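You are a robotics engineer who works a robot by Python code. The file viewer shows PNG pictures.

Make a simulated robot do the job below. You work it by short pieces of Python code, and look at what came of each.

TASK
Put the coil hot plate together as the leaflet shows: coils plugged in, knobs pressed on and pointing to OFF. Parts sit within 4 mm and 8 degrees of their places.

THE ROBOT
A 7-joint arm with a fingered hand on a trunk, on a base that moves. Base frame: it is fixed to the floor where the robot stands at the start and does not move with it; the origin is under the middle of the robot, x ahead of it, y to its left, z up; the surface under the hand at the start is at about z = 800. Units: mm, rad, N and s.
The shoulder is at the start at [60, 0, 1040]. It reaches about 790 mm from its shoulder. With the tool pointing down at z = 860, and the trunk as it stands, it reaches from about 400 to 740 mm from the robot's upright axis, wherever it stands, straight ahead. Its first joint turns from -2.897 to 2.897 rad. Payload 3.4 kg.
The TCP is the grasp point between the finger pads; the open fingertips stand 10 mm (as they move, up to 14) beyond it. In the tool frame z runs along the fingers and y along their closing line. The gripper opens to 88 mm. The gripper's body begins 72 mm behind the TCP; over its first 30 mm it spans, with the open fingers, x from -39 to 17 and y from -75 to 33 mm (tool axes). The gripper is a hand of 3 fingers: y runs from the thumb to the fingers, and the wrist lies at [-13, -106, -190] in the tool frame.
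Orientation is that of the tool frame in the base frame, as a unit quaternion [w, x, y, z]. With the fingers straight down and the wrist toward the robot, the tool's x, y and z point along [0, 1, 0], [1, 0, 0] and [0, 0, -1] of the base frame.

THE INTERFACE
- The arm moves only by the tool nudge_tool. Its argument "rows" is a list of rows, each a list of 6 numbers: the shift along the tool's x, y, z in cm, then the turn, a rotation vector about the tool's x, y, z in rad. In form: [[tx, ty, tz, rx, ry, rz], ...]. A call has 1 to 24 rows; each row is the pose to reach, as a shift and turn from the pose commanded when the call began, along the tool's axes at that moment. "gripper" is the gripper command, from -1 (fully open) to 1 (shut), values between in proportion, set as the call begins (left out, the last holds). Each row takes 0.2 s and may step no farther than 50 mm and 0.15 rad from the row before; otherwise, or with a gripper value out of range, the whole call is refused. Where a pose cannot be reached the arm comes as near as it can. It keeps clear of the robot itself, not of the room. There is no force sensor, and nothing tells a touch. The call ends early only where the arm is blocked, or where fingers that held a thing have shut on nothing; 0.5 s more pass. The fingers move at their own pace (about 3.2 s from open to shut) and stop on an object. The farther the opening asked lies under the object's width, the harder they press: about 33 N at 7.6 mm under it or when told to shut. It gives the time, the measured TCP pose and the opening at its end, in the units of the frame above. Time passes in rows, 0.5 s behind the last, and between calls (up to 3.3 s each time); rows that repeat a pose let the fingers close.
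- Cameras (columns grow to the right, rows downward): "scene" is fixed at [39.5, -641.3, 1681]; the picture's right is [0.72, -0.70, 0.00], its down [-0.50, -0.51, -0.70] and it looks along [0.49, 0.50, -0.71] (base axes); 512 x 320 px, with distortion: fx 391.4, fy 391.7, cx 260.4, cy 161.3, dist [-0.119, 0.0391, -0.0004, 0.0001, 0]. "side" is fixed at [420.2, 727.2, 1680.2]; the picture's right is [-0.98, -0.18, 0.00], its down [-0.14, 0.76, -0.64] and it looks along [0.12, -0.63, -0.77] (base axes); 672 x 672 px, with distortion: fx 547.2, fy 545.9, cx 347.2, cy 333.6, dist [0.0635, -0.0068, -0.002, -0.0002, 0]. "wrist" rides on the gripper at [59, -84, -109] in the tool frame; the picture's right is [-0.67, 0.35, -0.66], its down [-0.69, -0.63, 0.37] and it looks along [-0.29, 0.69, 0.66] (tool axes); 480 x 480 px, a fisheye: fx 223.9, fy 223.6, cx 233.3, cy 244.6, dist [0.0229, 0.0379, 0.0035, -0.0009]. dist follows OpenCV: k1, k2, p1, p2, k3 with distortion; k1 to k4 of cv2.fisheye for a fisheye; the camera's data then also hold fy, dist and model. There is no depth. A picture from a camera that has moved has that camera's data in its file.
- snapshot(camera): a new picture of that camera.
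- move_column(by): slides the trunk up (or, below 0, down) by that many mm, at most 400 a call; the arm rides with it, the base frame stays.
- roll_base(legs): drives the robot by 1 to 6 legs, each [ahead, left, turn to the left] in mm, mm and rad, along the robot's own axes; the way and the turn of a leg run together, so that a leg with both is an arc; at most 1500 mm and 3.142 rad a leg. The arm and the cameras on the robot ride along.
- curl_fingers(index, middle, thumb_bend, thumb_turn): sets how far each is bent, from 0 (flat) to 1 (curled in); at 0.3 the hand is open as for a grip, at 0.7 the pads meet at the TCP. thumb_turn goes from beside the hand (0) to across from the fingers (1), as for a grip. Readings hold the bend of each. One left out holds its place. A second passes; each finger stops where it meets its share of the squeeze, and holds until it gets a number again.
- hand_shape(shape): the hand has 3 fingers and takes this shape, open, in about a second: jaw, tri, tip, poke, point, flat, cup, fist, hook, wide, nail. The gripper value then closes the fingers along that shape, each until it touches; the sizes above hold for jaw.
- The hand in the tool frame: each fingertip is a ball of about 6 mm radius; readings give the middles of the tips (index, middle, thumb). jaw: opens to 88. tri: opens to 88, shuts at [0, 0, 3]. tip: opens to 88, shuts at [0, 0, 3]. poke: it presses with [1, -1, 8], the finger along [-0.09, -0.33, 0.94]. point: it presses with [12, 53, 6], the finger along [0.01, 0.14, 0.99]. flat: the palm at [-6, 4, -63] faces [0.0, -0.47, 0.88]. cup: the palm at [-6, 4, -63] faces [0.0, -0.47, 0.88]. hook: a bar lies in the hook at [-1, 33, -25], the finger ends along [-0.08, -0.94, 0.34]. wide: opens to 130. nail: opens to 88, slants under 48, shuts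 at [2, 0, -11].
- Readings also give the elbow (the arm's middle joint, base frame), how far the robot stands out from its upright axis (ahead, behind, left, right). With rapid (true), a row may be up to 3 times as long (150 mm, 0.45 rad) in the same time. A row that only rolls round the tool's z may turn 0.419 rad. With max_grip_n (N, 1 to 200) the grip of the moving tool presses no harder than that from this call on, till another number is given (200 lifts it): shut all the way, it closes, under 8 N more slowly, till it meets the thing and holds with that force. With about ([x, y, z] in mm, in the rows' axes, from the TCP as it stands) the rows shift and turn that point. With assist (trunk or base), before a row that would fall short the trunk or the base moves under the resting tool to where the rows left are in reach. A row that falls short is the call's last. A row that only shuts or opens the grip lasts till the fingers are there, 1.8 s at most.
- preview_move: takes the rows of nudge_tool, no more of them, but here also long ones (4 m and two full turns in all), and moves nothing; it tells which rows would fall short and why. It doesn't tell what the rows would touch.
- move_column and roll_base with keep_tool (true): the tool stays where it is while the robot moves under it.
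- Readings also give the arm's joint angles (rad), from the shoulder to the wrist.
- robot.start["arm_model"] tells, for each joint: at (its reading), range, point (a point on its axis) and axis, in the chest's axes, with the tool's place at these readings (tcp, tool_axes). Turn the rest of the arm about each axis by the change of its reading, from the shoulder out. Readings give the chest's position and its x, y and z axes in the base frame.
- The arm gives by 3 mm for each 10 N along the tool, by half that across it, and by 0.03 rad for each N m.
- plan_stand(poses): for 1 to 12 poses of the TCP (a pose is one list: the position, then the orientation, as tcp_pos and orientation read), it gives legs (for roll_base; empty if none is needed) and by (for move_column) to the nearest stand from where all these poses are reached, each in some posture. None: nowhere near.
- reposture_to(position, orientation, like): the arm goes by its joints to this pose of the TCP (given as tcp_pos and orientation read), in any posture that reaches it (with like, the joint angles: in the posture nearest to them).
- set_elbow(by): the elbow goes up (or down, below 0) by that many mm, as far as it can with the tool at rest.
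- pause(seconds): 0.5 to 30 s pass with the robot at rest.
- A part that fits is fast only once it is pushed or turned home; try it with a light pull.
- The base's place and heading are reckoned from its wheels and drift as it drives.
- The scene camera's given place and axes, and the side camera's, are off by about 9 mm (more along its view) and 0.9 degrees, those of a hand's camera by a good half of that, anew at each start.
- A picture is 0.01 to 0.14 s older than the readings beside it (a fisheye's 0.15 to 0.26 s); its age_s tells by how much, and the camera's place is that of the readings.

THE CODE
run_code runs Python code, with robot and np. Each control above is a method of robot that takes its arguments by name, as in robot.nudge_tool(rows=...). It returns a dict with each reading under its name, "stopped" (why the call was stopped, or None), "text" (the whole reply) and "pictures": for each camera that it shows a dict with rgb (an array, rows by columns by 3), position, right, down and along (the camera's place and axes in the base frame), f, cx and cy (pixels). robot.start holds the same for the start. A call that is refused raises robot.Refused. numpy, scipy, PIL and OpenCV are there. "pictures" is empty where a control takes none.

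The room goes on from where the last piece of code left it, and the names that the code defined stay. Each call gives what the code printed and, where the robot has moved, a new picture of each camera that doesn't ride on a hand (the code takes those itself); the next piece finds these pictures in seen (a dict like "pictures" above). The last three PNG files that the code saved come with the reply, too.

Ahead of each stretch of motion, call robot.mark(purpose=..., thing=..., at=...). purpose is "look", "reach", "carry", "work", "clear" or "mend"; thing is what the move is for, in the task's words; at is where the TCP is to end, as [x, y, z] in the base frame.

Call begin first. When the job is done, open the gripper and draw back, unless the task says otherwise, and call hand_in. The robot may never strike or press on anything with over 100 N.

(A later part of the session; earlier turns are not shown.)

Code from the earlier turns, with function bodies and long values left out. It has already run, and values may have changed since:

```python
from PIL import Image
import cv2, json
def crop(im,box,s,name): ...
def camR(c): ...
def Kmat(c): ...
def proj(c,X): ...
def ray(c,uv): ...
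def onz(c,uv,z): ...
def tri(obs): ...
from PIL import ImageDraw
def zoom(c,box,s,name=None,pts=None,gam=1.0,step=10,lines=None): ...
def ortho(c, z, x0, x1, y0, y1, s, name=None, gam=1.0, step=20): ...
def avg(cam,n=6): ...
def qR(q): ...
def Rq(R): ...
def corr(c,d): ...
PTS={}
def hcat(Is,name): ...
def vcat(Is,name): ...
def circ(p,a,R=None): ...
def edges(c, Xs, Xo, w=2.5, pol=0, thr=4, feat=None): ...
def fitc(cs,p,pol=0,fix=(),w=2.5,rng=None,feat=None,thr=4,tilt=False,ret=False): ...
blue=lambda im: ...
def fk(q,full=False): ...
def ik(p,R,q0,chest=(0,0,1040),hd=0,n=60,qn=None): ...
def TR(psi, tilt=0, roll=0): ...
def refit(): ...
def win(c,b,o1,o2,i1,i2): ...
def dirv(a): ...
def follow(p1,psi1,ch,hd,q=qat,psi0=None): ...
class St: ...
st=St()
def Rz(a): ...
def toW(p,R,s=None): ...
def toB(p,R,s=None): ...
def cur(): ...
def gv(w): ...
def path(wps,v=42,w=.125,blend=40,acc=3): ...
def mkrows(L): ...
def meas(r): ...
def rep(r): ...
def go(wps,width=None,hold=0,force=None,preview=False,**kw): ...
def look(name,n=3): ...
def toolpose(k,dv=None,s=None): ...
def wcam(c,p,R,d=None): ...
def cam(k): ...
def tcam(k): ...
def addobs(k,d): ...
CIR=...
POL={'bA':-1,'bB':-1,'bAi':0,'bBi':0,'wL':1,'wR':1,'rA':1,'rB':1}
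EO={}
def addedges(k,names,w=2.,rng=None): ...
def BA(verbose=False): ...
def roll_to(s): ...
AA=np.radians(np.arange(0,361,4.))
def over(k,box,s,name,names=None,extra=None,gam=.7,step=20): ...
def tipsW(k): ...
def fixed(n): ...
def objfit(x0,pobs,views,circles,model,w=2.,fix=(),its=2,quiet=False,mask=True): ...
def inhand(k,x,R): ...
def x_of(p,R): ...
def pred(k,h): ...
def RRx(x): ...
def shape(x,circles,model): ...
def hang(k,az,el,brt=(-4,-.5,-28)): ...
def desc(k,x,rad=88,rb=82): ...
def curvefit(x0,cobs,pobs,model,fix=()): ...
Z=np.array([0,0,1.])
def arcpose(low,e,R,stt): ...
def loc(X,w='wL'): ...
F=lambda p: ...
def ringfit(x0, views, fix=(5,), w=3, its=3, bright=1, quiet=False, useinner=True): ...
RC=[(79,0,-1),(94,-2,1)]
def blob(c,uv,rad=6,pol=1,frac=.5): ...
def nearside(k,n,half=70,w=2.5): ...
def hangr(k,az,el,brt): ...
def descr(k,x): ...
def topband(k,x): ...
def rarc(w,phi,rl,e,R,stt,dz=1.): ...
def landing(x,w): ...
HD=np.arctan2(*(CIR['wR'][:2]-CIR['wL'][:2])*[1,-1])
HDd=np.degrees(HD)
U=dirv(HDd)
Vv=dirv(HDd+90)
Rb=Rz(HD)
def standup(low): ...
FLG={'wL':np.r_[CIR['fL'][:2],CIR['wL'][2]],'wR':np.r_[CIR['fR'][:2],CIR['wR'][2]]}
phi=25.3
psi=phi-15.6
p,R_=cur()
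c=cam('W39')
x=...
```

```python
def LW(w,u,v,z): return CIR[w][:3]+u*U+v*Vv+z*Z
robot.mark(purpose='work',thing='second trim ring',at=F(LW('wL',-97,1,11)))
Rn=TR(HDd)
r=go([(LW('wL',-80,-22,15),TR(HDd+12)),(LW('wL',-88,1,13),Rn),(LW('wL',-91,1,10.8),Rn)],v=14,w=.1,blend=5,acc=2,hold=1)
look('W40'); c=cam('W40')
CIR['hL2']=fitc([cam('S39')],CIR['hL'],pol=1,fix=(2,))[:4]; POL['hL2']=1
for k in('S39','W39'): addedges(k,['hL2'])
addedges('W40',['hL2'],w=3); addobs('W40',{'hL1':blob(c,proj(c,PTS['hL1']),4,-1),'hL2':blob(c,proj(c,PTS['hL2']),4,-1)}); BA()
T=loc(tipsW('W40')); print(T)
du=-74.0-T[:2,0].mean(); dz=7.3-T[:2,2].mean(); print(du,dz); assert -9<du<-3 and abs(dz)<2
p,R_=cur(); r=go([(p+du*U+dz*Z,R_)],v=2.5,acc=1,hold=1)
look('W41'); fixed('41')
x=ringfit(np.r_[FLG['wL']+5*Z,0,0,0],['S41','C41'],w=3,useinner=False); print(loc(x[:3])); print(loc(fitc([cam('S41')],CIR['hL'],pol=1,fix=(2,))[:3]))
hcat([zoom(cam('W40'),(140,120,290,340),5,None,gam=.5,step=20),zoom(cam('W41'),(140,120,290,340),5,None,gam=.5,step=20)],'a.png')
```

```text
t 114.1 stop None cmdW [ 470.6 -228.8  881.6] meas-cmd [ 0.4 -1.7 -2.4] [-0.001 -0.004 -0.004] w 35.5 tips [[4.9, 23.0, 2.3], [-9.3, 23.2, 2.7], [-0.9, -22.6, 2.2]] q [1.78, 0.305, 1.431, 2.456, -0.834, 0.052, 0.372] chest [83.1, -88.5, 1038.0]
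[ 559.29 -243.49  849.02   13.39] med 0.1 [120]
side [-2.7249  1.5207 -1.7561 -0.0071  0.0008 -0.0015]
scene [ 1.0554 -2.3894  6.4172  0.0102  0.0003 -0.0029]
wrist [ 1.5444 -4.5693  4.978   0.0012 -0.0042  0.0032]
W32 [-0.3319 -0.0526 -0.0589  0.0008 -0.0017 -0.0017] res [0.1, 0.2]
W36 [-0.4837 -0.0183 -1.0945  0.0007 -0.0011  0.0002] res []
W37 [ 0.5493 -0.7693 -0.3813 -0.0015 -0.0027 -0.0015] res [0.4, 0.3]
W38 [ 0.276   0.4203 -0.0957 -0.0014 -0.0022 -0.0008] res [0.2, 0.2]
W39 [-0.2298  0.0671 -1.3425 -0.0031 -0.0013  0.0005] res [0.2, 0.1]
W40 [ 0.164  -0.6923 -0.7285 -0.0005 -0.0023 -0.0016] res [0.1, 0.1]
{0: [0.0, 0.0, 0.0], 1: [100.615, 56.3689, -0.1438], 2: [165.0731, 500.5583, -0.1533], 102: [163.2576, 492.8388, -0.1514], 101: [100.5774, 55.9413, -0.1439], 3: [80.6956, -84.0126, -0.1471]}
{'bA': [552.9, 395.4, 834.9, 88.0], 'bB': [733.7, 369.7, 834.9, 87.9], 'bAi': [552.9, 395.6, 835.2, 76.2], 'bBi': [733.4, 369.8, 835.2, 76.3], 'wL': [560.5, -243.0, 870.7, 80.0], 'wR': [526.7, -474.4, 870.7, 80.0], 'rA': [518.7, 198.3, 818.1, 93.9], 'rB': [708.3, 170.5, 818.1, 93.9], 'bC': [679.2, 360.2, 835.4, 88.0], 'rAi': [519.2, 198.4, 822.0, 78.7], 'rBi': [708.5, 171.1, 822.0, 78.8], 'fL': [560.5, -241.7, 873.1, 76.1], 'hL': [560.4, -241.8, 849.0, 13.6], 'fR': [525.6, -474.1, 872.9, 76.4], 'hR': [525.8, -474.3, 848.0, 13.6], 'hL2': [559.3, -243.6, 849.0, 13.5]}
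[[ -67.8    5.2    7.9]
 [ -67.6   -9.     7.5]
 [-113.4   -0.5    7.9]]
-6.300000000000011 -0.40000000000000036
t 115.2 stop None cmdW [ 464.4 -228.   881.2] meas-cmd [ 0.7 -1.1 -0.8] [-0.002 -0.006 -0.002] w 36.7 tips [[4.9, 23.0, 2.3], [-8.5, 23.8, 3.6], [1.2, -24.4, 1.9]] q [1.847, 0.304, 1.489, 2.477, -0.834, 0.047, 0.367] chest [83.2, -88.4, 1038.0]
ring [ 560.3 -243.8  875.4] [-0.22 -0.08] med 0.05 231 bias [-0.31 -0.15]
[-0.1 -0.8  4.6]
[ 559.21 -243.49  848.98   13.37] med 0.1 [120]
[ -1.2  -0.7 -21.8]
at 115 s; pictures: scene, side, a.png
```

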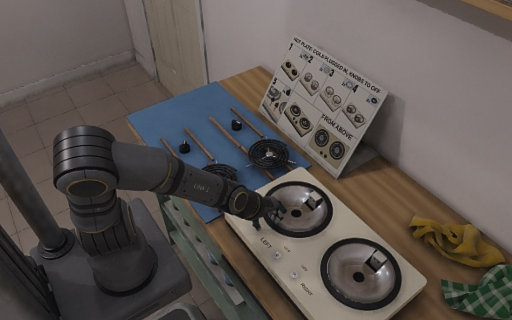

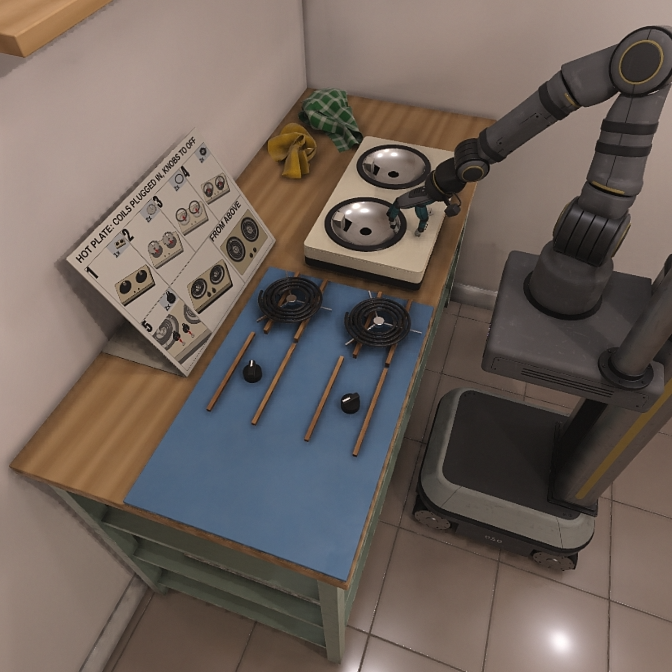

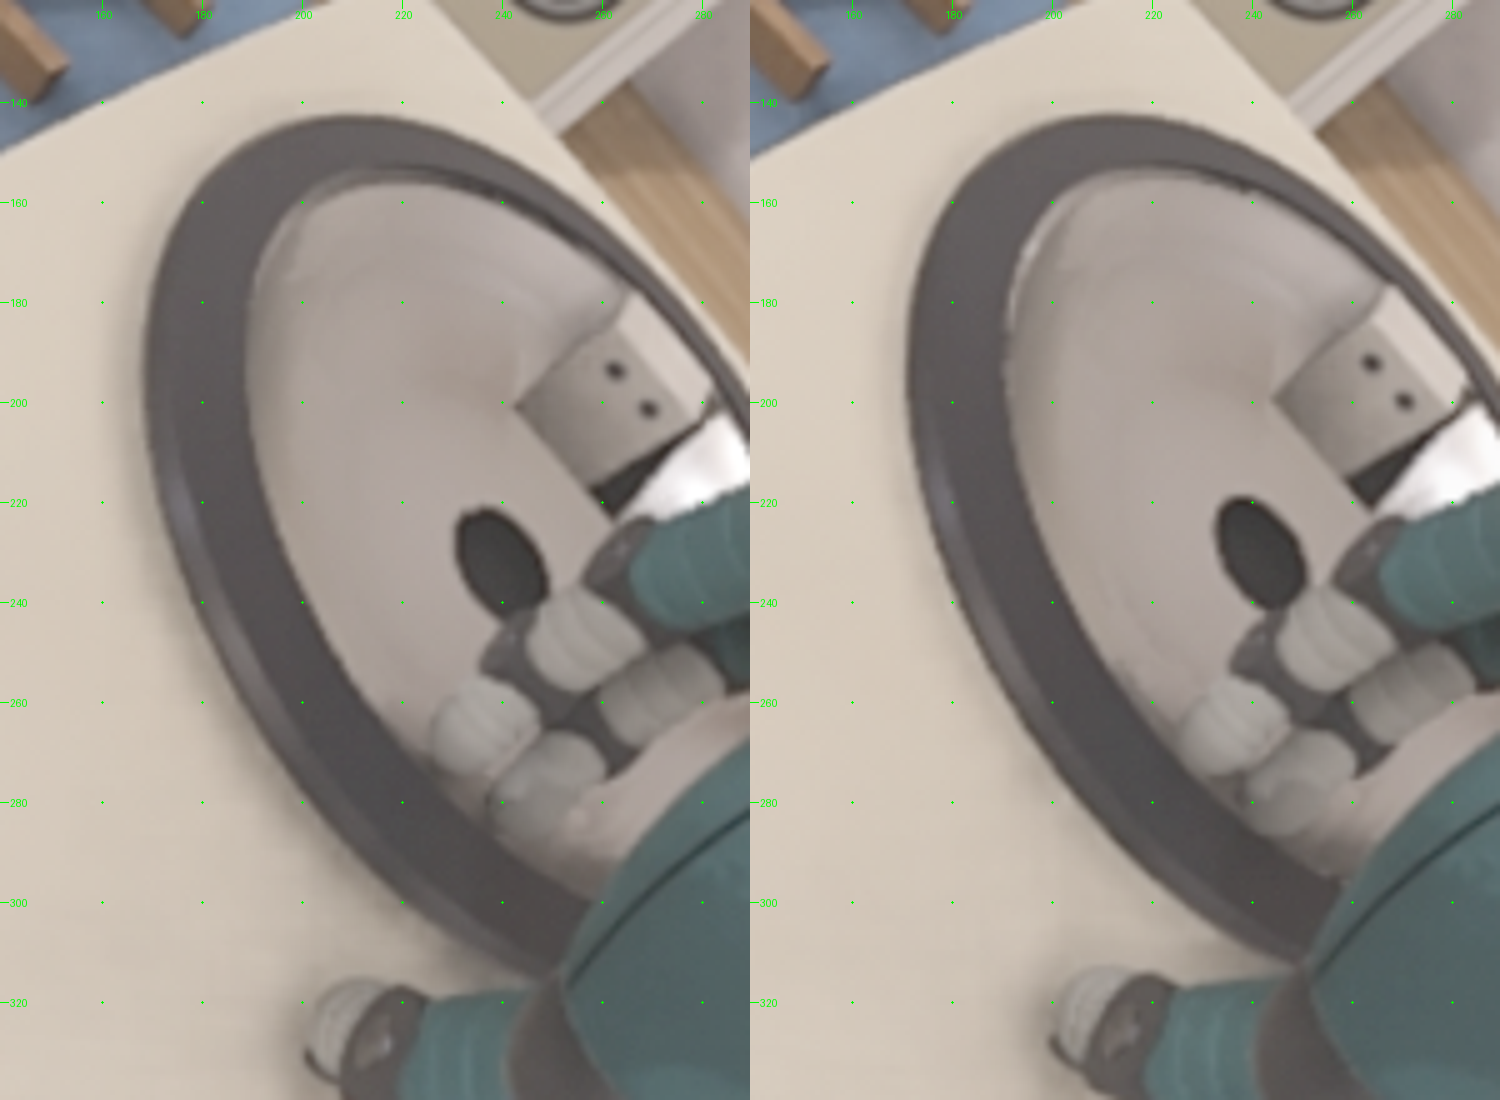

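```python
def ortho2(c,o,z,h,s,gam=.55,step=10,ang=None):
    Rr_=Rb if ang is None else Rz(ang)
    g=h-(np.arange(int(2*h*s))+.5)/s; A,B=np.meshgrid(g,g,indexing='ij')
    uv=proj(c,o+np.stack([A,B,np.full_like(A,z)],-1)@Rr_.T).astype(np.float32)
    im=cv2.remap(c['rgb'],uv[...,0],uv[...,1],cv2.INTER_CUBIC); I=Image.fromarray((255*(im/255.)**gam).astype(np.uint8)); D=ImageDraw.Draw(I)
    for a in range(-int(h//step)*step,int(h)+1,step):
        D.text((2,(h-a)*s-5),str(a),fill=(0,255,0)); D.text(((h-a)*s-6,2),str(a),fill=(0,255,0))
        for b in range(-int(h//step)*step,int(h)+1,step):
            u,v=(h-b)*s,(h-a)*s; col=(255,0,0) if a==0 or b==0 else (0,255,0); D.line([(u-2,v),(u+2,v)],fill=col); D.line([(u,v-2),(u,v+2)],fill=col)
    return I
hcat([ortho2(cam('W12'),PTS['medB'],-1.5,95,4.5),ortho2(cam('W36'),PTS['medB'],-1.5,95,4.5)],'a.png')
hcat([ortho2(cam('W19'),PTS['medA'],-1.5,95,4.5),ortho2(cam('W28'),PTS['medA'],-1.5,95,4.5)],'b.png')
def onplane(c,uv,o,n):
    d=ray(c,uv)[0]; return c['position']+d*((o-c['position'])@n)/(d@n)
for k,uv,v in [('W12',(226.2,356.7),6),('W12',(234.5,350),6),('W15',(98.5,10.5),6),('W15',(108.5,14.3),6),('W15',(96.5,7.5),-6)]:
    print(k,((onplane(cam(k),uv,PTS['medA']+v*Vv,Vv)-PTS['medA'])@Rb).round(1))
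print(((tri([(cam('W12'),(226.2,356.7)),(cam('W15'),(98.5,10.5))])[0]-PTS['medA'])@Rb).round(1))
_=fitc([cam(k) for k in('W12','W36','S')],np.r_[PTS['medB'],11],pol=-1,w=1.5)
_=fitc([cam(k) for k in('W19','W28','S','W25')],np.r_[PTS['medA'],11],pol=-1,w=1.5)
hcat([zoom(cam('W27'),(290,310,365,460),7,None,gam=.45),zoom(cam('W26'),(305,310,385,470),6.5,None,gam=.45)],'c.png')
```

```text
W12 [ 66.7   6.  -21.8]
W12 [ 53.4   6.  -17.8]
W15 [ 68.5   6.  -17.6]
W15 [ 53.9   6.  -18.7]
W15 [ 67.6  -6.  -18.5]
[ 68.3   4.4 -18.4]
[680.57 -20.64 834.43  10.71] med 0.1 [120, 119, 117]
[490.08   6.98 834.85  10.72] med 0.3 [120, 108, 120, 120]
at 115 s; pictures: a.png, b.png, c.png
```

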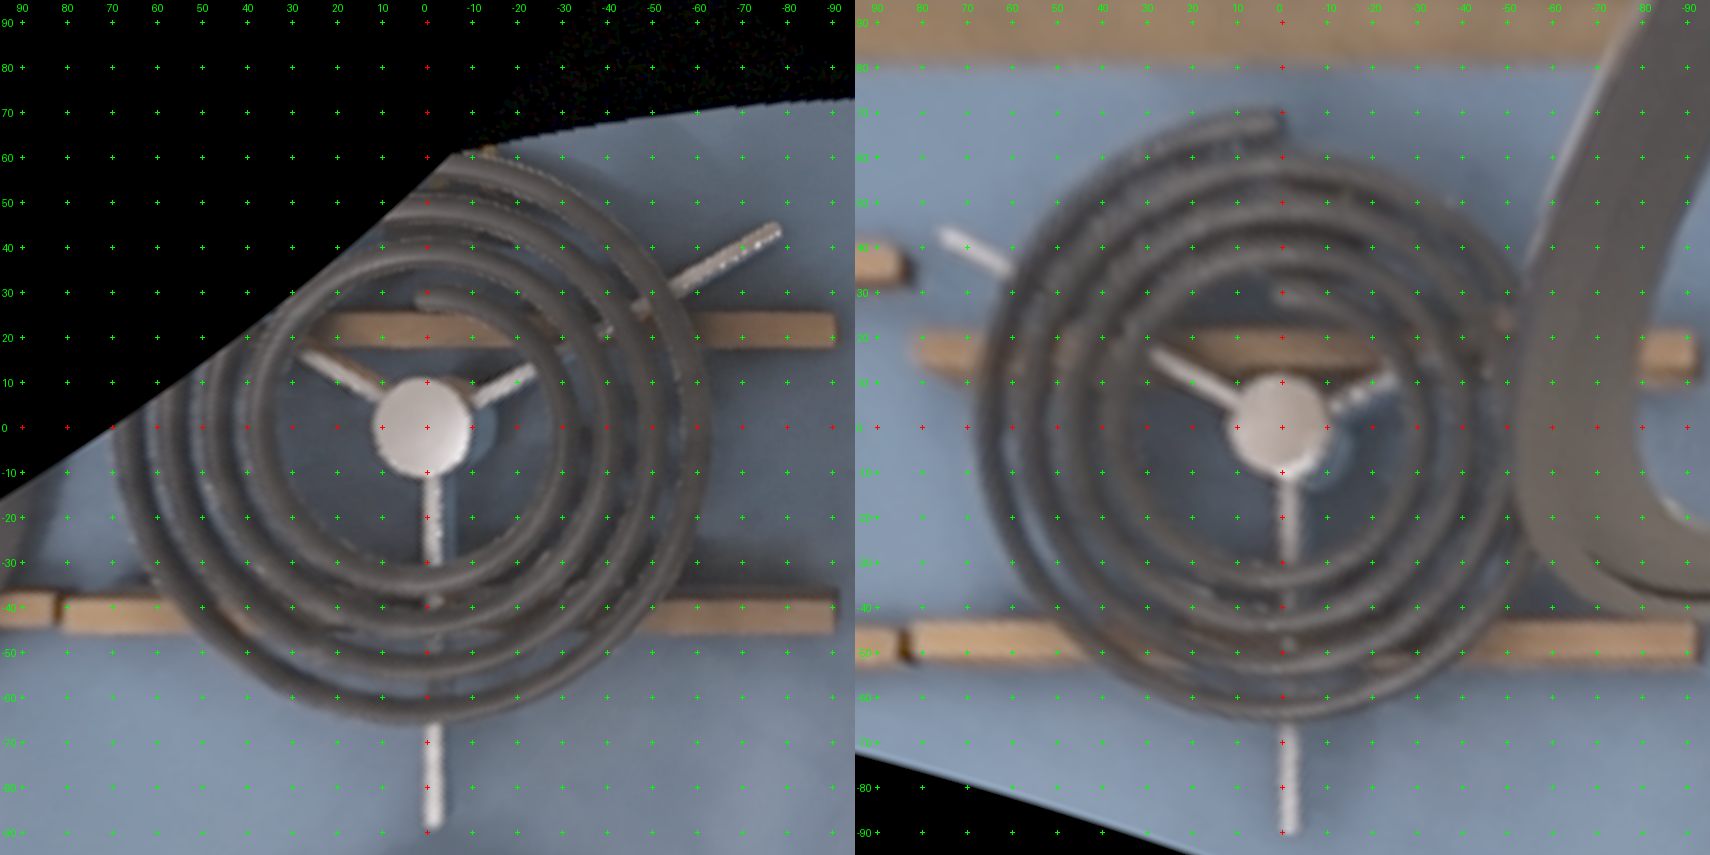

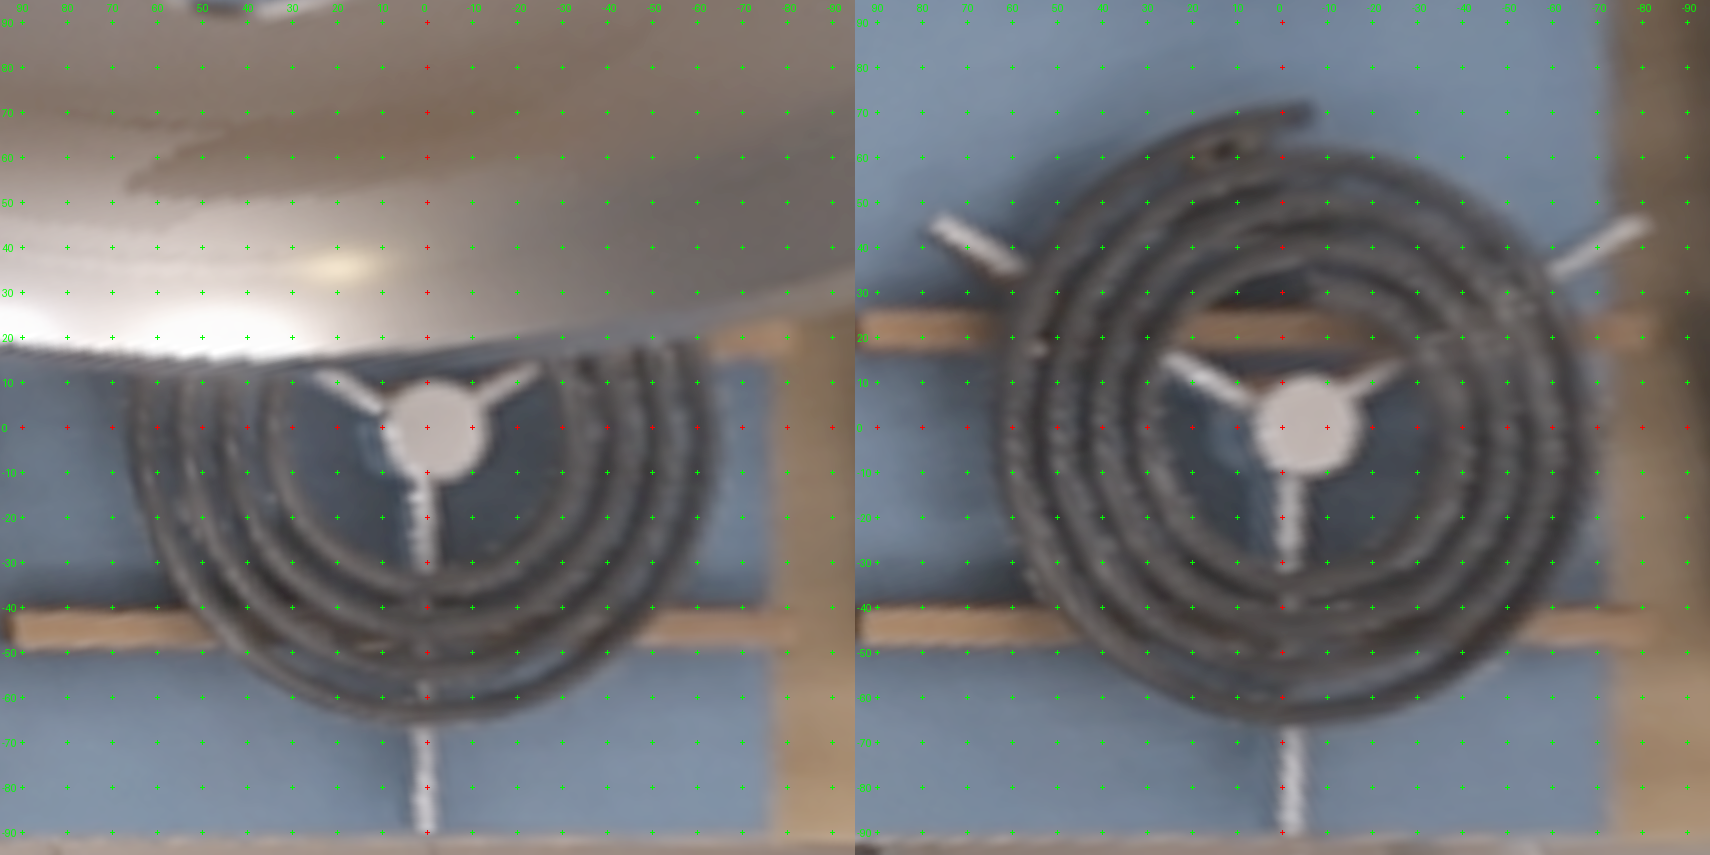

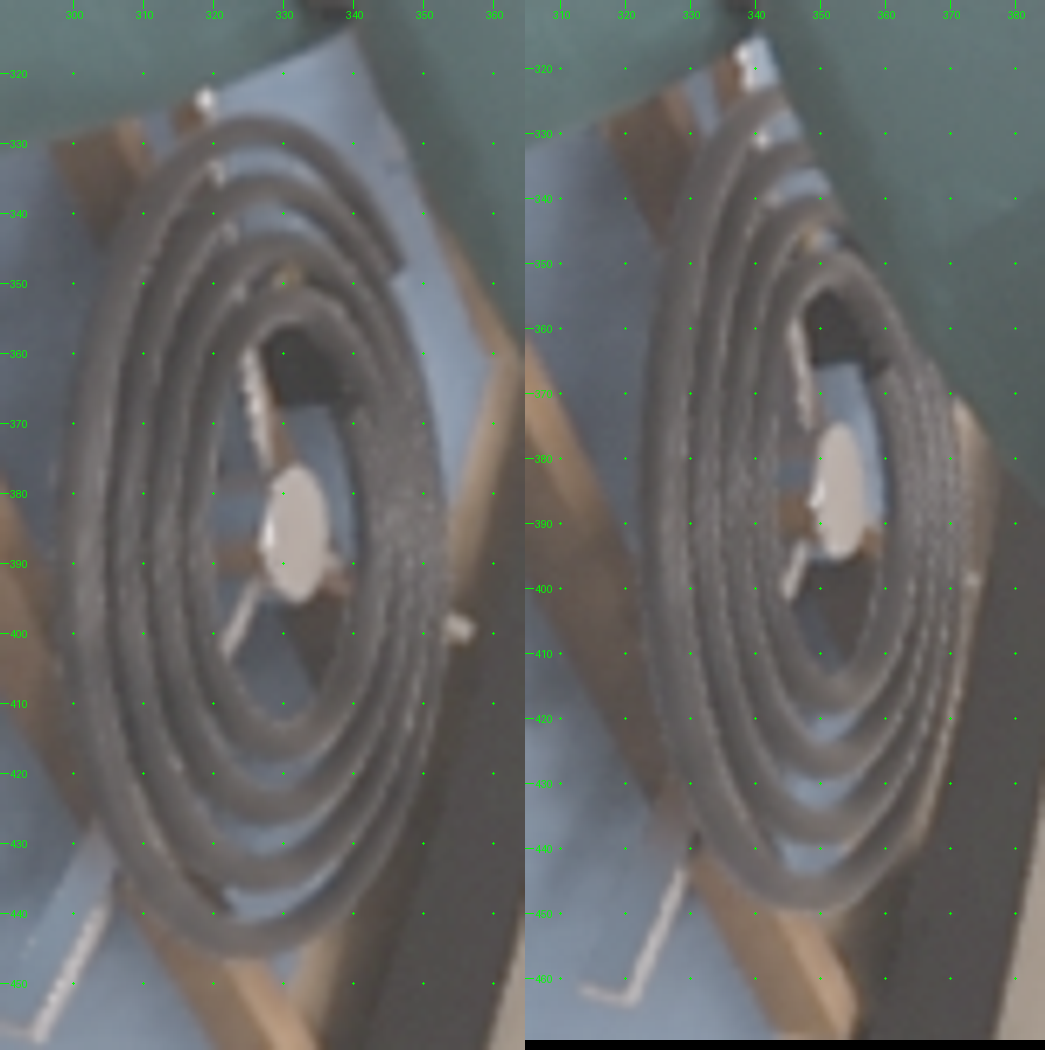

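```python
psiC=HDd-35; Rg=TR(psiC)
def coilgrip(m): return m+26.6*dirv(psiC)-0.5*Rg[:,0]+(-4.5+2.2+.8)*Z
gC=coilgrip(PTS['medA'])
robot.mark(purpose='reach',thing='coil',at=F(gC))
p,R_=cur()
wps=[(p+12*U+25*Z,R_),(p+25*U+55*Z+70*Vv,TR(HDd-10)),(gC+70*Z-20*Vv,Rg),(gC+28*Z,Rg)]
go(wps+[(gC,Rg),(gC+90*Z,Rg),(coilgrip(LW('wR',-19,0,50)),Rg),(coilgrip(LW('wR',0,0,15)),Rg)],preview=True,blend=5)
r=go(wps,v=35,blend=15,hold=1,width=83)
look('W42'); fixed('42')
CP={'c':[0,0,0]}
for i,an in enumerate((180,60,-60)): CP['t%d'%i]=list(90*dirv(an)-5*Z)
def coilshape(x):
    a=np.linspace(0,8*np.pi,240); rr=28+10*a/(2*np.pi)
    Pm=[np.c_[rr*np.cos(a),-rr*np.sin(a),0*a-2.3],circ([0,0,0,11],AA[::3])]+[np.outer(np.arange(12,91,6),dirv(an))-5*Z for an in (180,60,-60)]+[[[u,v,-18.3] for u in (53,60,68) for v in(-6,6)]]
    return x[:3]+np.vstack(Pm)@RRx(x).T
xA=np.r_[PTS['medA'],0,0,HD]
over('W42',(60,190,330,440),5.5,'a.png',names=[],gam=.55,extra=np.vstack([coilshape(xA),tipsW('W42')]),step=10)
```

```text
24 every row is in reach
fingertips at the last pose, as now bent (base frame): [[567.0, -511.0, 880.0], [558.0, -522.0, 880.0], [529.0, -481.0, 881.0]]
t 118.0 stop None cmdW [509.5 -11.3 861.3] meas-cmd [-0.4 -0.1 -3. ] [-0.003  0.001 -0.002] w 81.3 tips [[4.6, 47.0, 3.2], [-8.7, 46.8, 4.2], [-0.3, -48.0, 2.2]] q [1.686, -0.447, 2.246, 2.218, -0.593, 0.494, 1.768] chest [83.1, -88.7, 1038.4]
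at 118 s; pictures: scene, side, a.png
```

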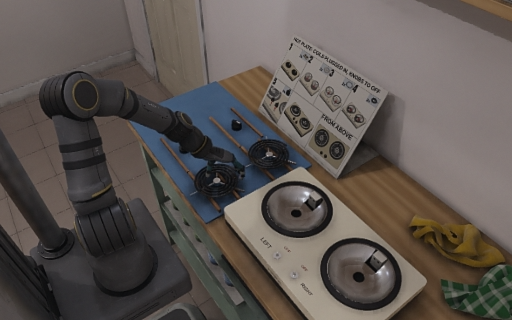

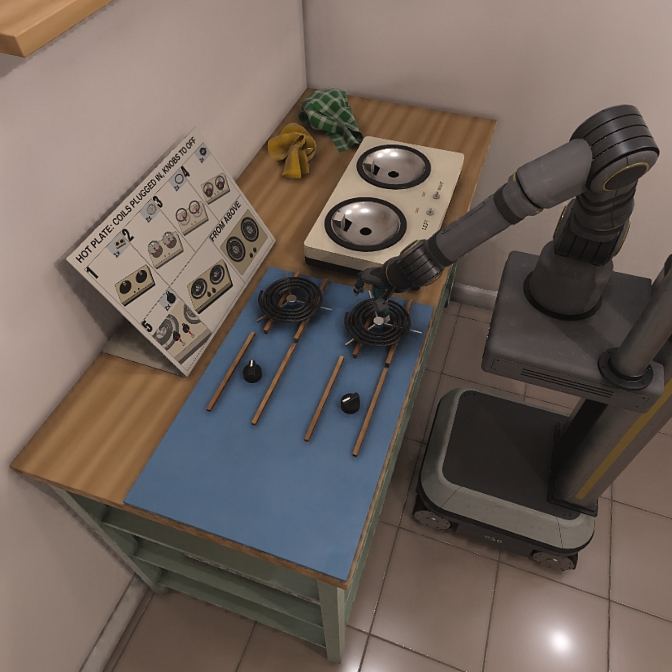

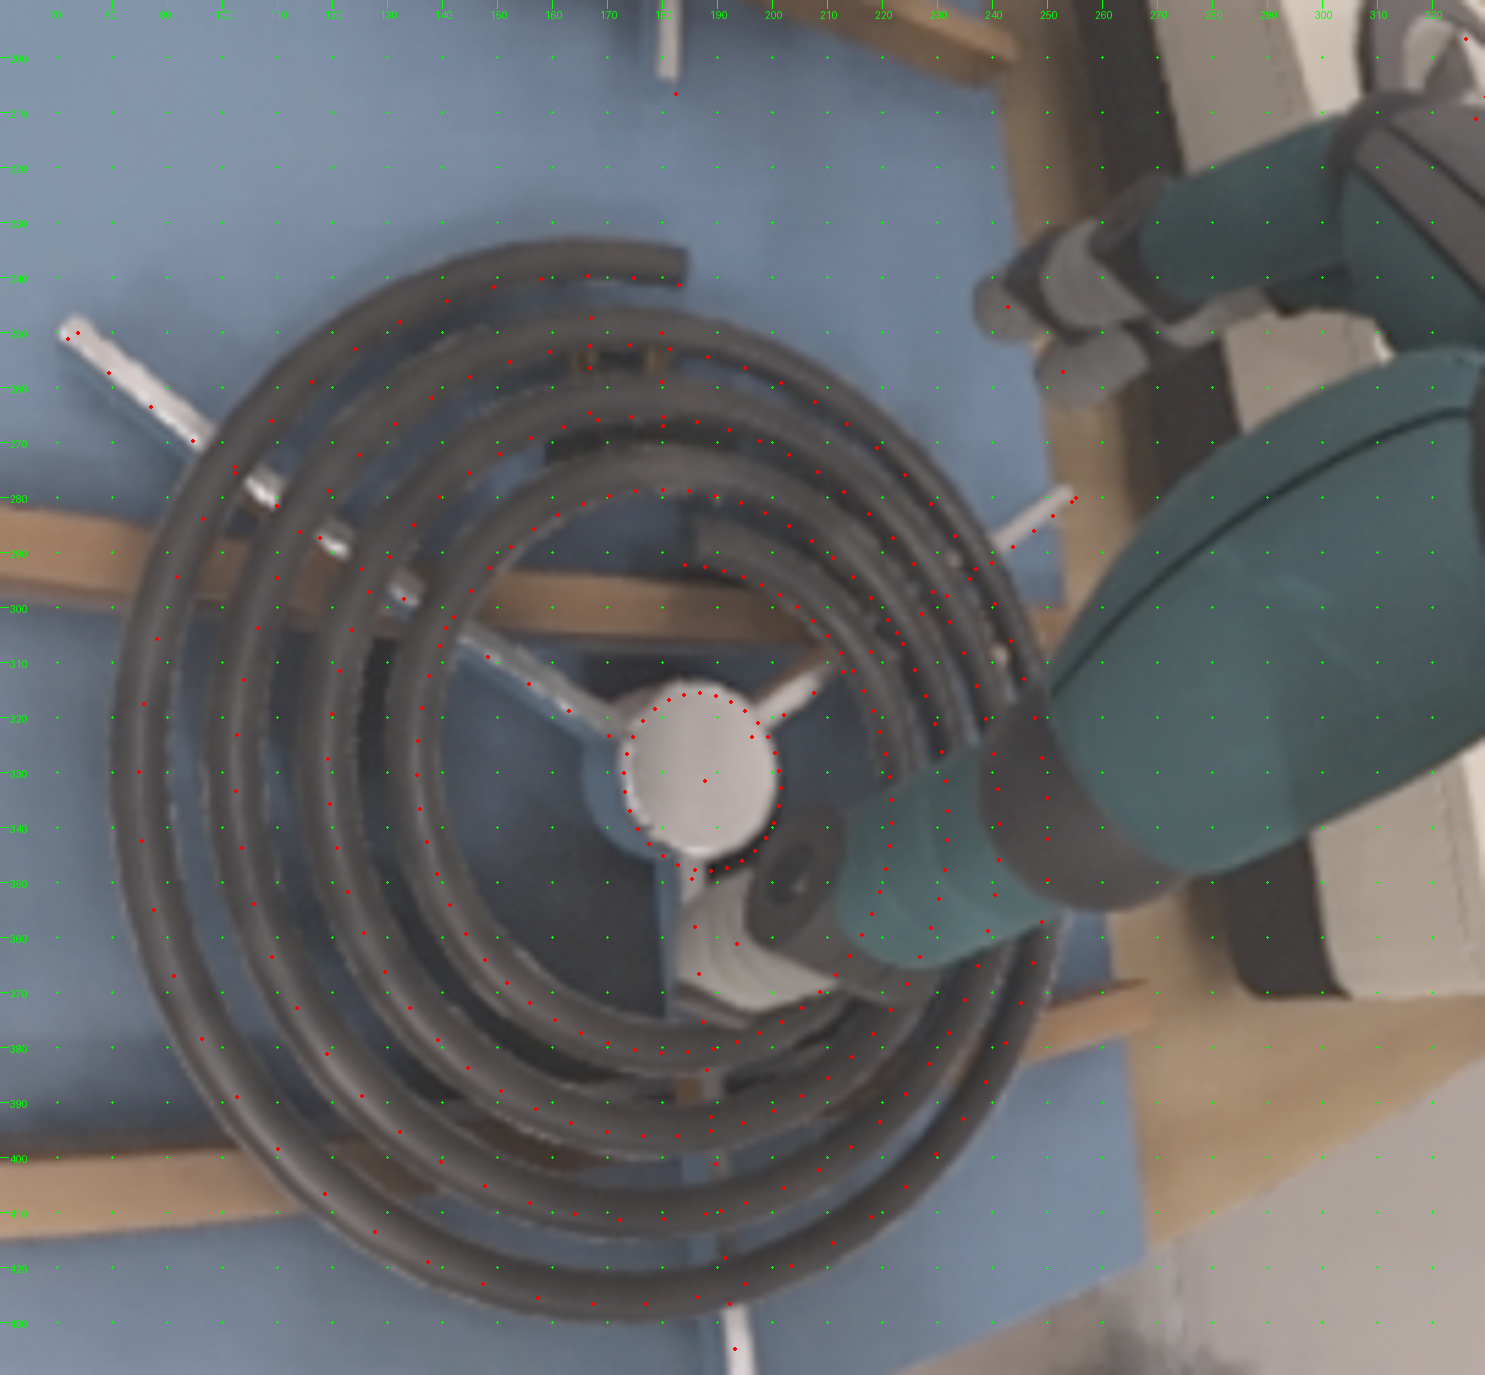

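```python
import inspect
print(cur()); print(gC, psiC, xA)
c=cam('W42'); print(c.keys())
from PIL import Image
Image.fromarray(c['rgb']).resize((960,960),Image.LANCZOS).save('w42.png')
```

```text
(array([509.49088126, -11.34719626, 861.27543537]), array([[ 0.68583705,  0.72775514,  0.        ],
       [ 0.72775514, -0.68583705,  0.        ],
       [ 0.        ,  0.        , -1.        ]]))
[509.49088126 -11.34719626 833.27543537] -43.301472071797775 [490.47551314   7.25994686 834.77543537   0.           0.          -0.14488802]
dict_keys(['position', 'right', 'down', 'along', 'f', 'cx', 'cy', 'fy', 'dist', 'model', 'age_s', 'rgb'])
at 118 s; pictures: w42.png
```

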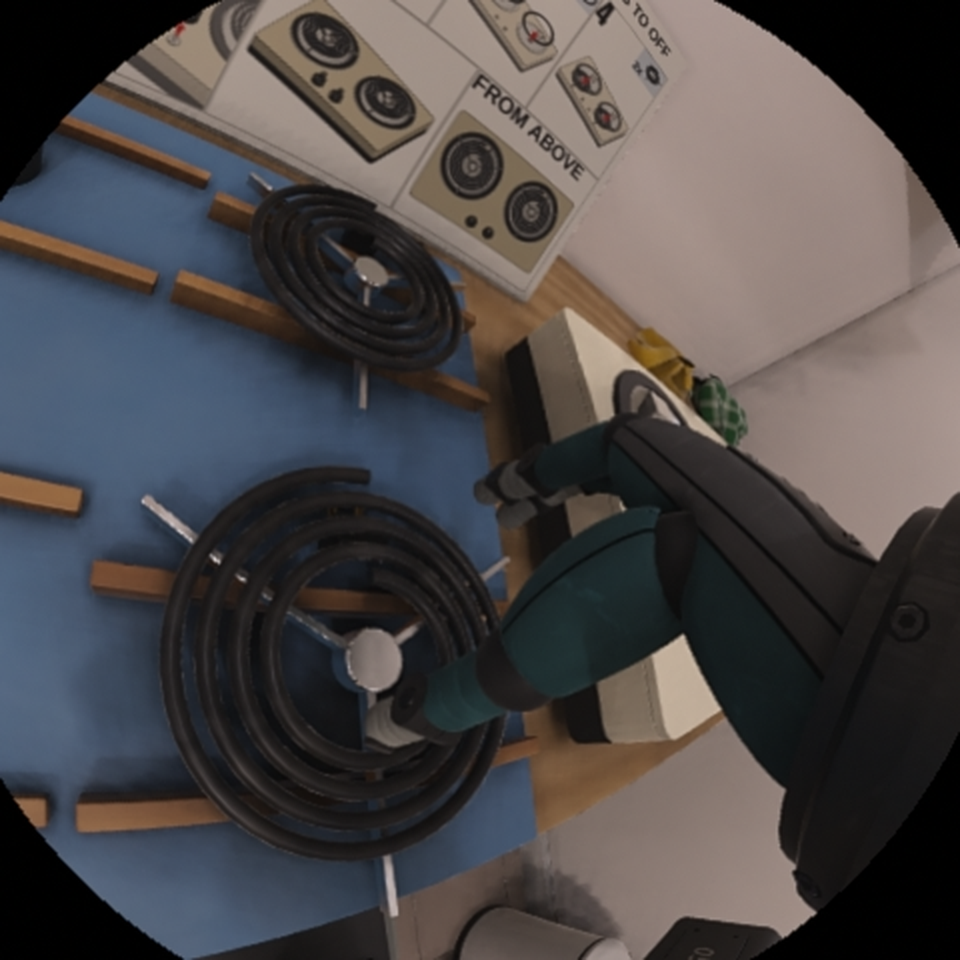

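```python
look('W43')
print(toolpose('W42'),toolpose('W43'))
print(tipsW('W43'))
over('W43',(50,200,290,470),4,'a.png',names=[],extra=coilshape(xA))
print({k:v.round(1) for k,v in PTS.items()})
```

```text
(array([509.49088126, -11.34719626, 861.27543537]), array([[ 0.68583705,  0.72775514,  0.        ],
       [ 0.72775514, -0.68583705,  0.        ],
       [ 0.        ,  0.        , -1.        ]])) (array([509.49088126, -11.34719626, 861.27543537]), array([[ 0.68583705,  0.72775514,  0.        ],
       [ 0.72775514, -0.68583705,  0.        ],
       [ 0.        ,  0.        , -1.        ]]))
[[546.85022313 -40.23386403 858.07543537]
 [537.58303933 -49.77583994 857.07543537]
 [474.35288357  21.35465564 859.07543537]]
{'medA': array([490.5,   7.3, 834.8]), 'medB': array([680.5, -21.1, 834.8]), 'spA0': array([402.1,  19.2, 829.9]), 'spA1': array([546.7,  76.8, 830.8]), 'spA2': array([524.5, -77.7, 829.6]), 'spB0': array([591.2,  -8.2, 830.2]), 'spB1': array([735.3,  49.3, 829.9]), 'spB2': array([ 713.6, -104.3,  829.9]), 'holeA': array([552.7, 395.5, 811.1]), 'holeB': array([733.9, 369.8, 811. ]), 'tabc': array([1067. ,  412.6,  793.5]), 'mat1': array([465.2, 500.7, 808.1]), 'mat2': array([844.7, 445.7, 808.3]), 'mat3': array([ 762.2, -129.4,  808. ]), 'wA1': array([588. , 422.1, 811.6]), 'wA2': array([555.4, 440. , 811. ]), 'wA3': array([605.6, 453.9, 834.8]), 'kA': array([520.5, 206.3, 837.5]), 'kB': array([712.2, 159.8, 837.7]), 'sL1': array([ 615.7, -235.9,  875.3]), 'sL2': array([ 611.6, -265.8,  875.1]), 'sL3': array([ 630.5, -267.9,  875.7]), 'sL4': array([ 635.1, -238.9,  875.6]), 'sR1': array([ 582.2, -466.9,  875.4]), 'sR2': array([ 577.1, -496.8,  875.1]), 'sR3': array([ 597. , -499. ,  875.4]), 'offL': array([ 450. , -312.2,  871.2]), 'offR': array([ 440.7,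 -375.3,  871.2]), 'lf1': array([ 983.3,  167.9, 1065.2]), 'lf2': array([835.4, 192.4, 806.1]), 'lf3': array([ 770.4, -221.3,  807.4]), 'wA4': array([572.4, 472. , 834.5]), 'wB1': array([690.7, 379.7, 810.4]), 'wB2': array([698.1, 343.1, 811.4]), 'wB3': array([655. , 372.5, 835. ]), 'wB4': array([662.4, 335.9, 835. ]), 'hL1': array([ 614.4, -244.6,  867.5]), 'hL2': array([ 612.5, -256.4,  867.6]), 'hR1': array([ 581.4, -475.8,  866.9]), 'hR2': array([ 579.8, -487.6,  867. ])}
at 118 s; pictures: a.png
```

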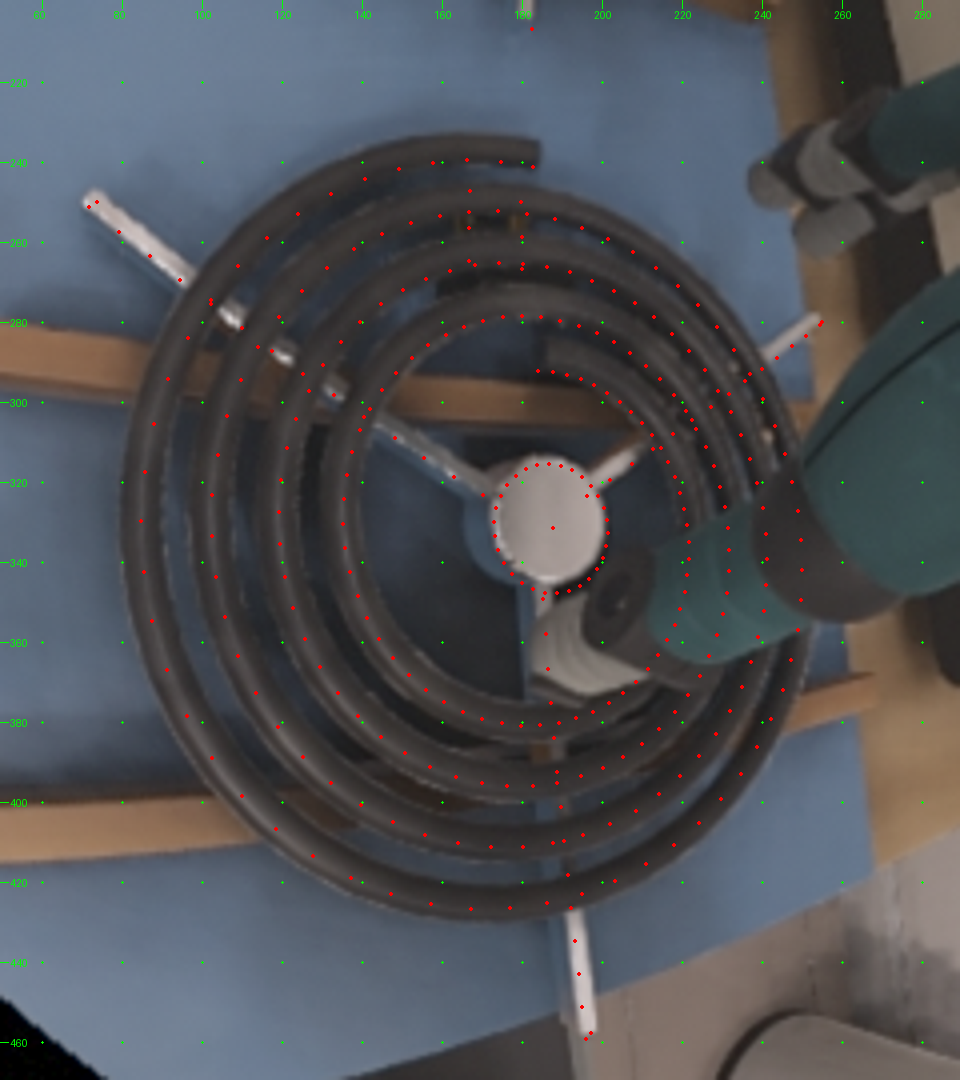

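```python
c=cam('W43')
hub=fitc([c],[*PTS['medA'][:2]+1.8*U[:2],834.8,10.7],pol=0,fix=(2,),w=2.5)
print(proj(c,hub[:3]), (hub[:3]-PTS['medA'])@Rb)
a=zoom(c,(60,236,90,266),12,step=5); b=zoom(c,(240,265,270,295),12,step=5); d=zoom(c,(181,440,211,470),12,step=5)
hcat([a,b,d]).save('a.png')
print(CP)
print(st.last['fingertips'], meas(st.last)[0]-st.p)
```

```text
[492.07   7.5  834.8   10.75] med 0.19 [119]
[187.00871805 329.32809898] [1.53993893 0.46681769 0.02456463]
Traceback (most recent call last):
  File "code82", line 6, in <module>
    hcat([a,b,d]).save('a.png')
    ~~~~^^^^^^^^^
TypeError: hcat() missing 1 required positional argument: 'name'
at 118 s; pictures: none, as the robot has not moved
```

```python
hcat([a,b,d],'a.png')
print(CP)
print(st.last['fingertips'], meas(st.last)[0]-st.p)
```

```text
{'c': [0, 0, 0], 't0': [np.float64(-90.0), np.float64(1.1021821192326179e-14), np.float64(-5.0)], 't1': [np.float64(45.00000000000001), np.float64(77.94228634059948), np.float64(-5.0)], 't2': [np.float64(45.00000000000001), np.float64(-77.94228634059948), np.float64(-5.0)]}
[[4.6, 47.0, 3.2], [-8.7, 46.8, 4.2], [-0.3, -48.0, 2.2]] [-0.39537593 -0.08512934 -2.97543537]
at 118 s; pictures: a.png
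```

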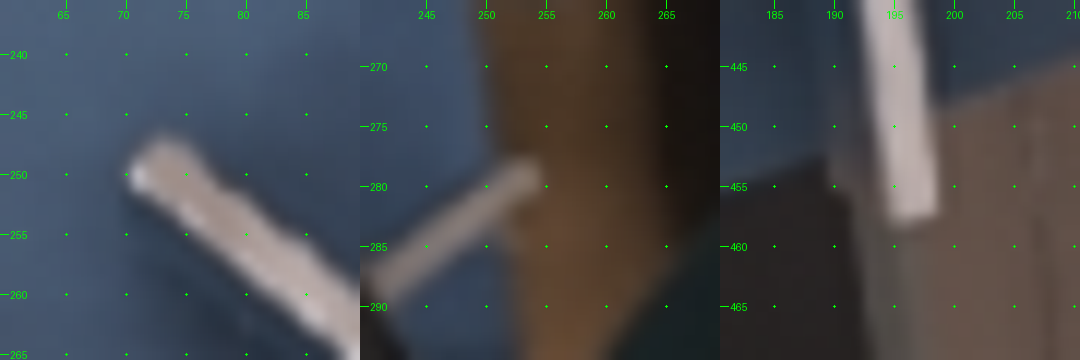

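```python
CP={k:np.array(v,float) for k,v in CP.items()}
po=[('W43','c',(187.0,329.3)),('W43','t1',(71.8,247.9)),('W43','t2',(254.5,278.8)),('W43','t0',(196.8,457.7))]
x,_=objfit(xA,po,[],[],CP,its=1,fix=(3,4))
print((x[:3]-xA[:3])@Rb)
x2,_=objfit(xA,po,[],[],CP,its=1)
print((x2[:3]-xA[:3])@Rb)
over('W43',(50,200,290,470),4,'a.png',names=[],extra=coilshape(x))
```

```text
pos [492.1   7.3 836. ] tilt/yaw deg [ 0.   0.  -8.2] med 0.33 8 pts [ 1.1 -0.1 -0.   0.3  0.3 -0.1 -0.2  0. ]
[1.57337735 0.28758802 1.17664309]
pos [492.    7.3 836.1] tilt/yaw deg [ 0.44 -0.21 -8.12] med 0.03 8 pts [ 1.3 -0.  -0.   0.  -0.   0.  -0.   0. ]
[1.48586399 0.2119323  1.33593671]
at 118 s; pictures: a.png
```

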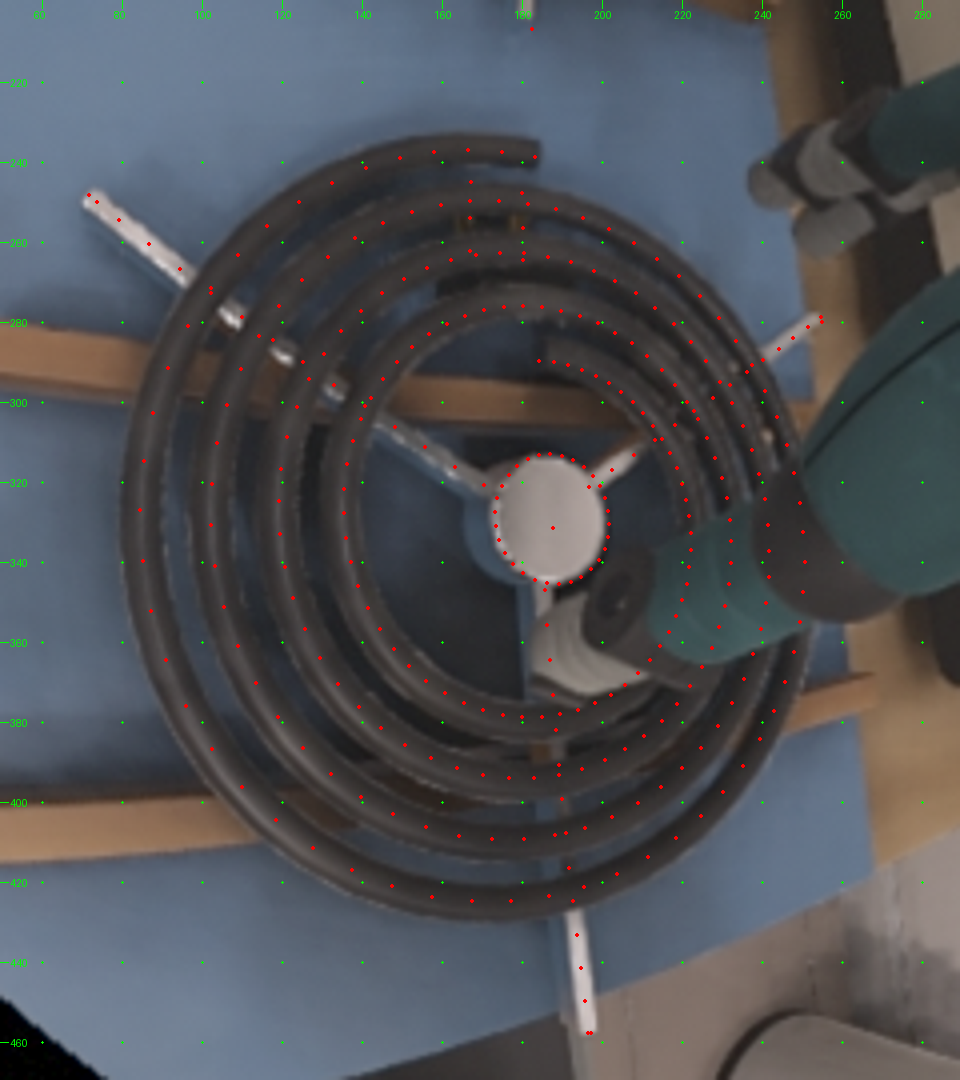

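```python
mA=np.array([492.1,7.5,835.2]); gC=coilgrip(mA)
robot.mark(purpose='reach',thing='coil',at=F(gC))
go([(gC+16*Z,Rg),(gC,Rg)],v=16,blend=6,acc=2,hold=1)
look('W44')
xA2=np.r_[492.1,7.3,836.0,0,0,np.radians(-8.2)]
over('W44',(40,180,320,480),3.4,'a.png',names=[],extra=np.vstack([coilshape(xA2),tipsW('W44')]))
```

```text
t 119.4 stop None cmdW [511.1 -11.1 833.7] meas-cmd [ 2.  -1.3  3.2] [ 0.021  0.02  -0.007] w 85.7 tips [[4.6, 47.0, 3.2], [-9.9, 46.9, 2.3], [-1.3, -52.8, -0.6]] q [1.768, -0.513, 2.309, 2.203, -0.534, 0.422, 1.738] chest [82.2, -88.5, 1039.3]
at 119 s; pictures: scene, side, a.png
```

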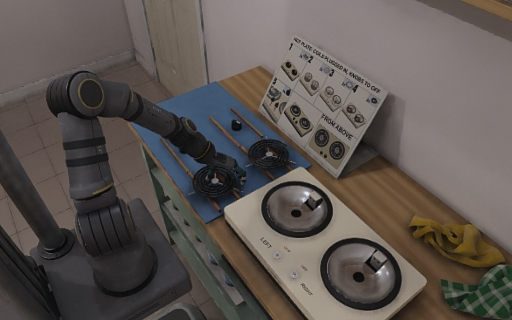

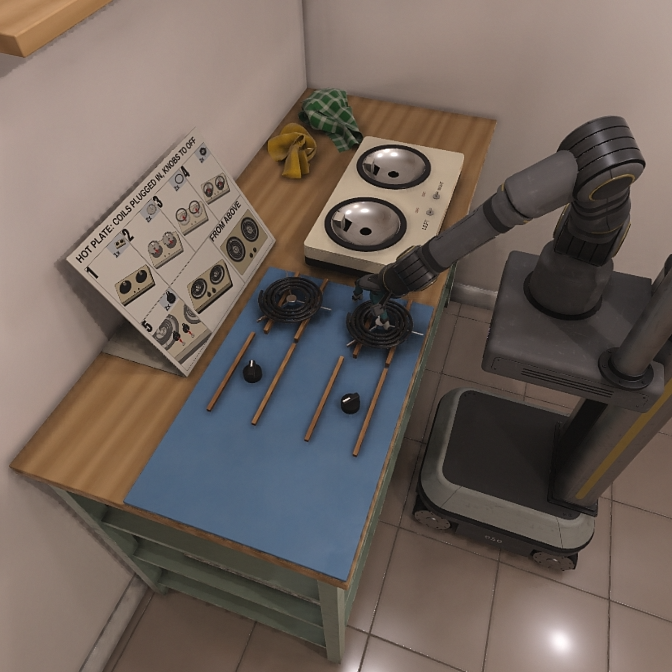

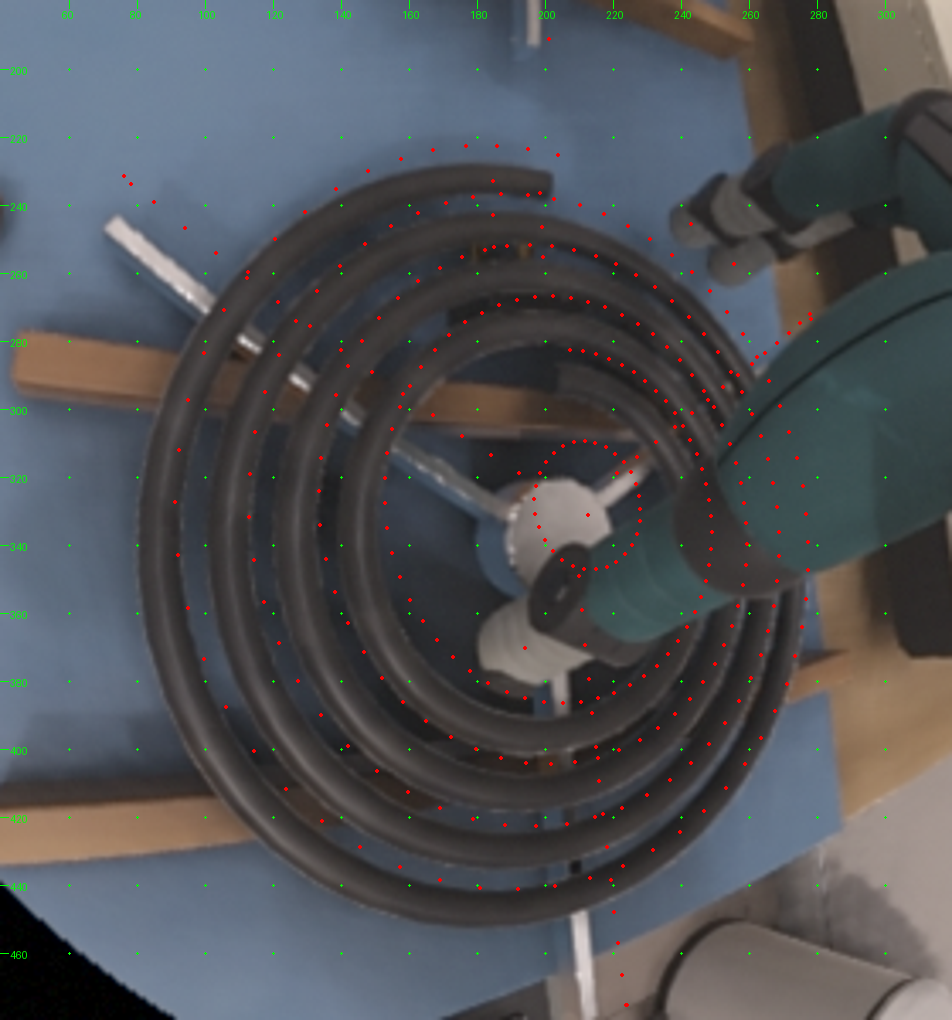

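```python
look('W45'); fixed('45')
c=cam('W45')
a=zoom(c,(160,300,270,410),8,'b.png',gam=.5)
hcat([zoom(c,(60,230,90,260),12,step=5),zoom(c,(195,450,225,480),12,step=5),zoom(c,(180,175,210,205),12,step=5)],'a.png')
hcat([zoom(cam('S45'),(345,275,425,365),7,gam=.5),zoom(cam('C45'),(185,140,255,210),7,gam=.5)],'c.png')
print(st.last['text'])
```

```text
time_s: 119.4
tcp_pos: [514.6, -18.4, 836.9]
orientation: [-0.014, 0.92, 0.392, -0.003]
grip_width: 85.7
shape: jaw
bend: [0.32, 0.32, 0.23, 0.97]
fingertips: [[4.6, 47.0, 3.2], [-9.9, 46.9, 2.3], [-1.3, -52.8, -0.6]]
joint angles: [1.768, -0.513, 2.309, 2.203, -0.534, 0.422, 1.738]
elbow: [220.2, 35.5, 1253.1]
joints allow a turn about the tool's z of: [2.793, -6.283]
trunk travel left (down, up): [-513.0, 77.0]
robot x, y, heading: [80.0, -88.6, -0.154]
stands out: [467.0, 279.0, 265.0, 274.0]
chest position: [82.2, -88.5, 1039.3]
chest axes: [[0.9888, -0.1494, 0.0009], [0.1494, 0.9888, -0.0003], [-0.0009, 0.0004, 1.0]]
at 119 s; pictures: b.png, a.png, c.png
```

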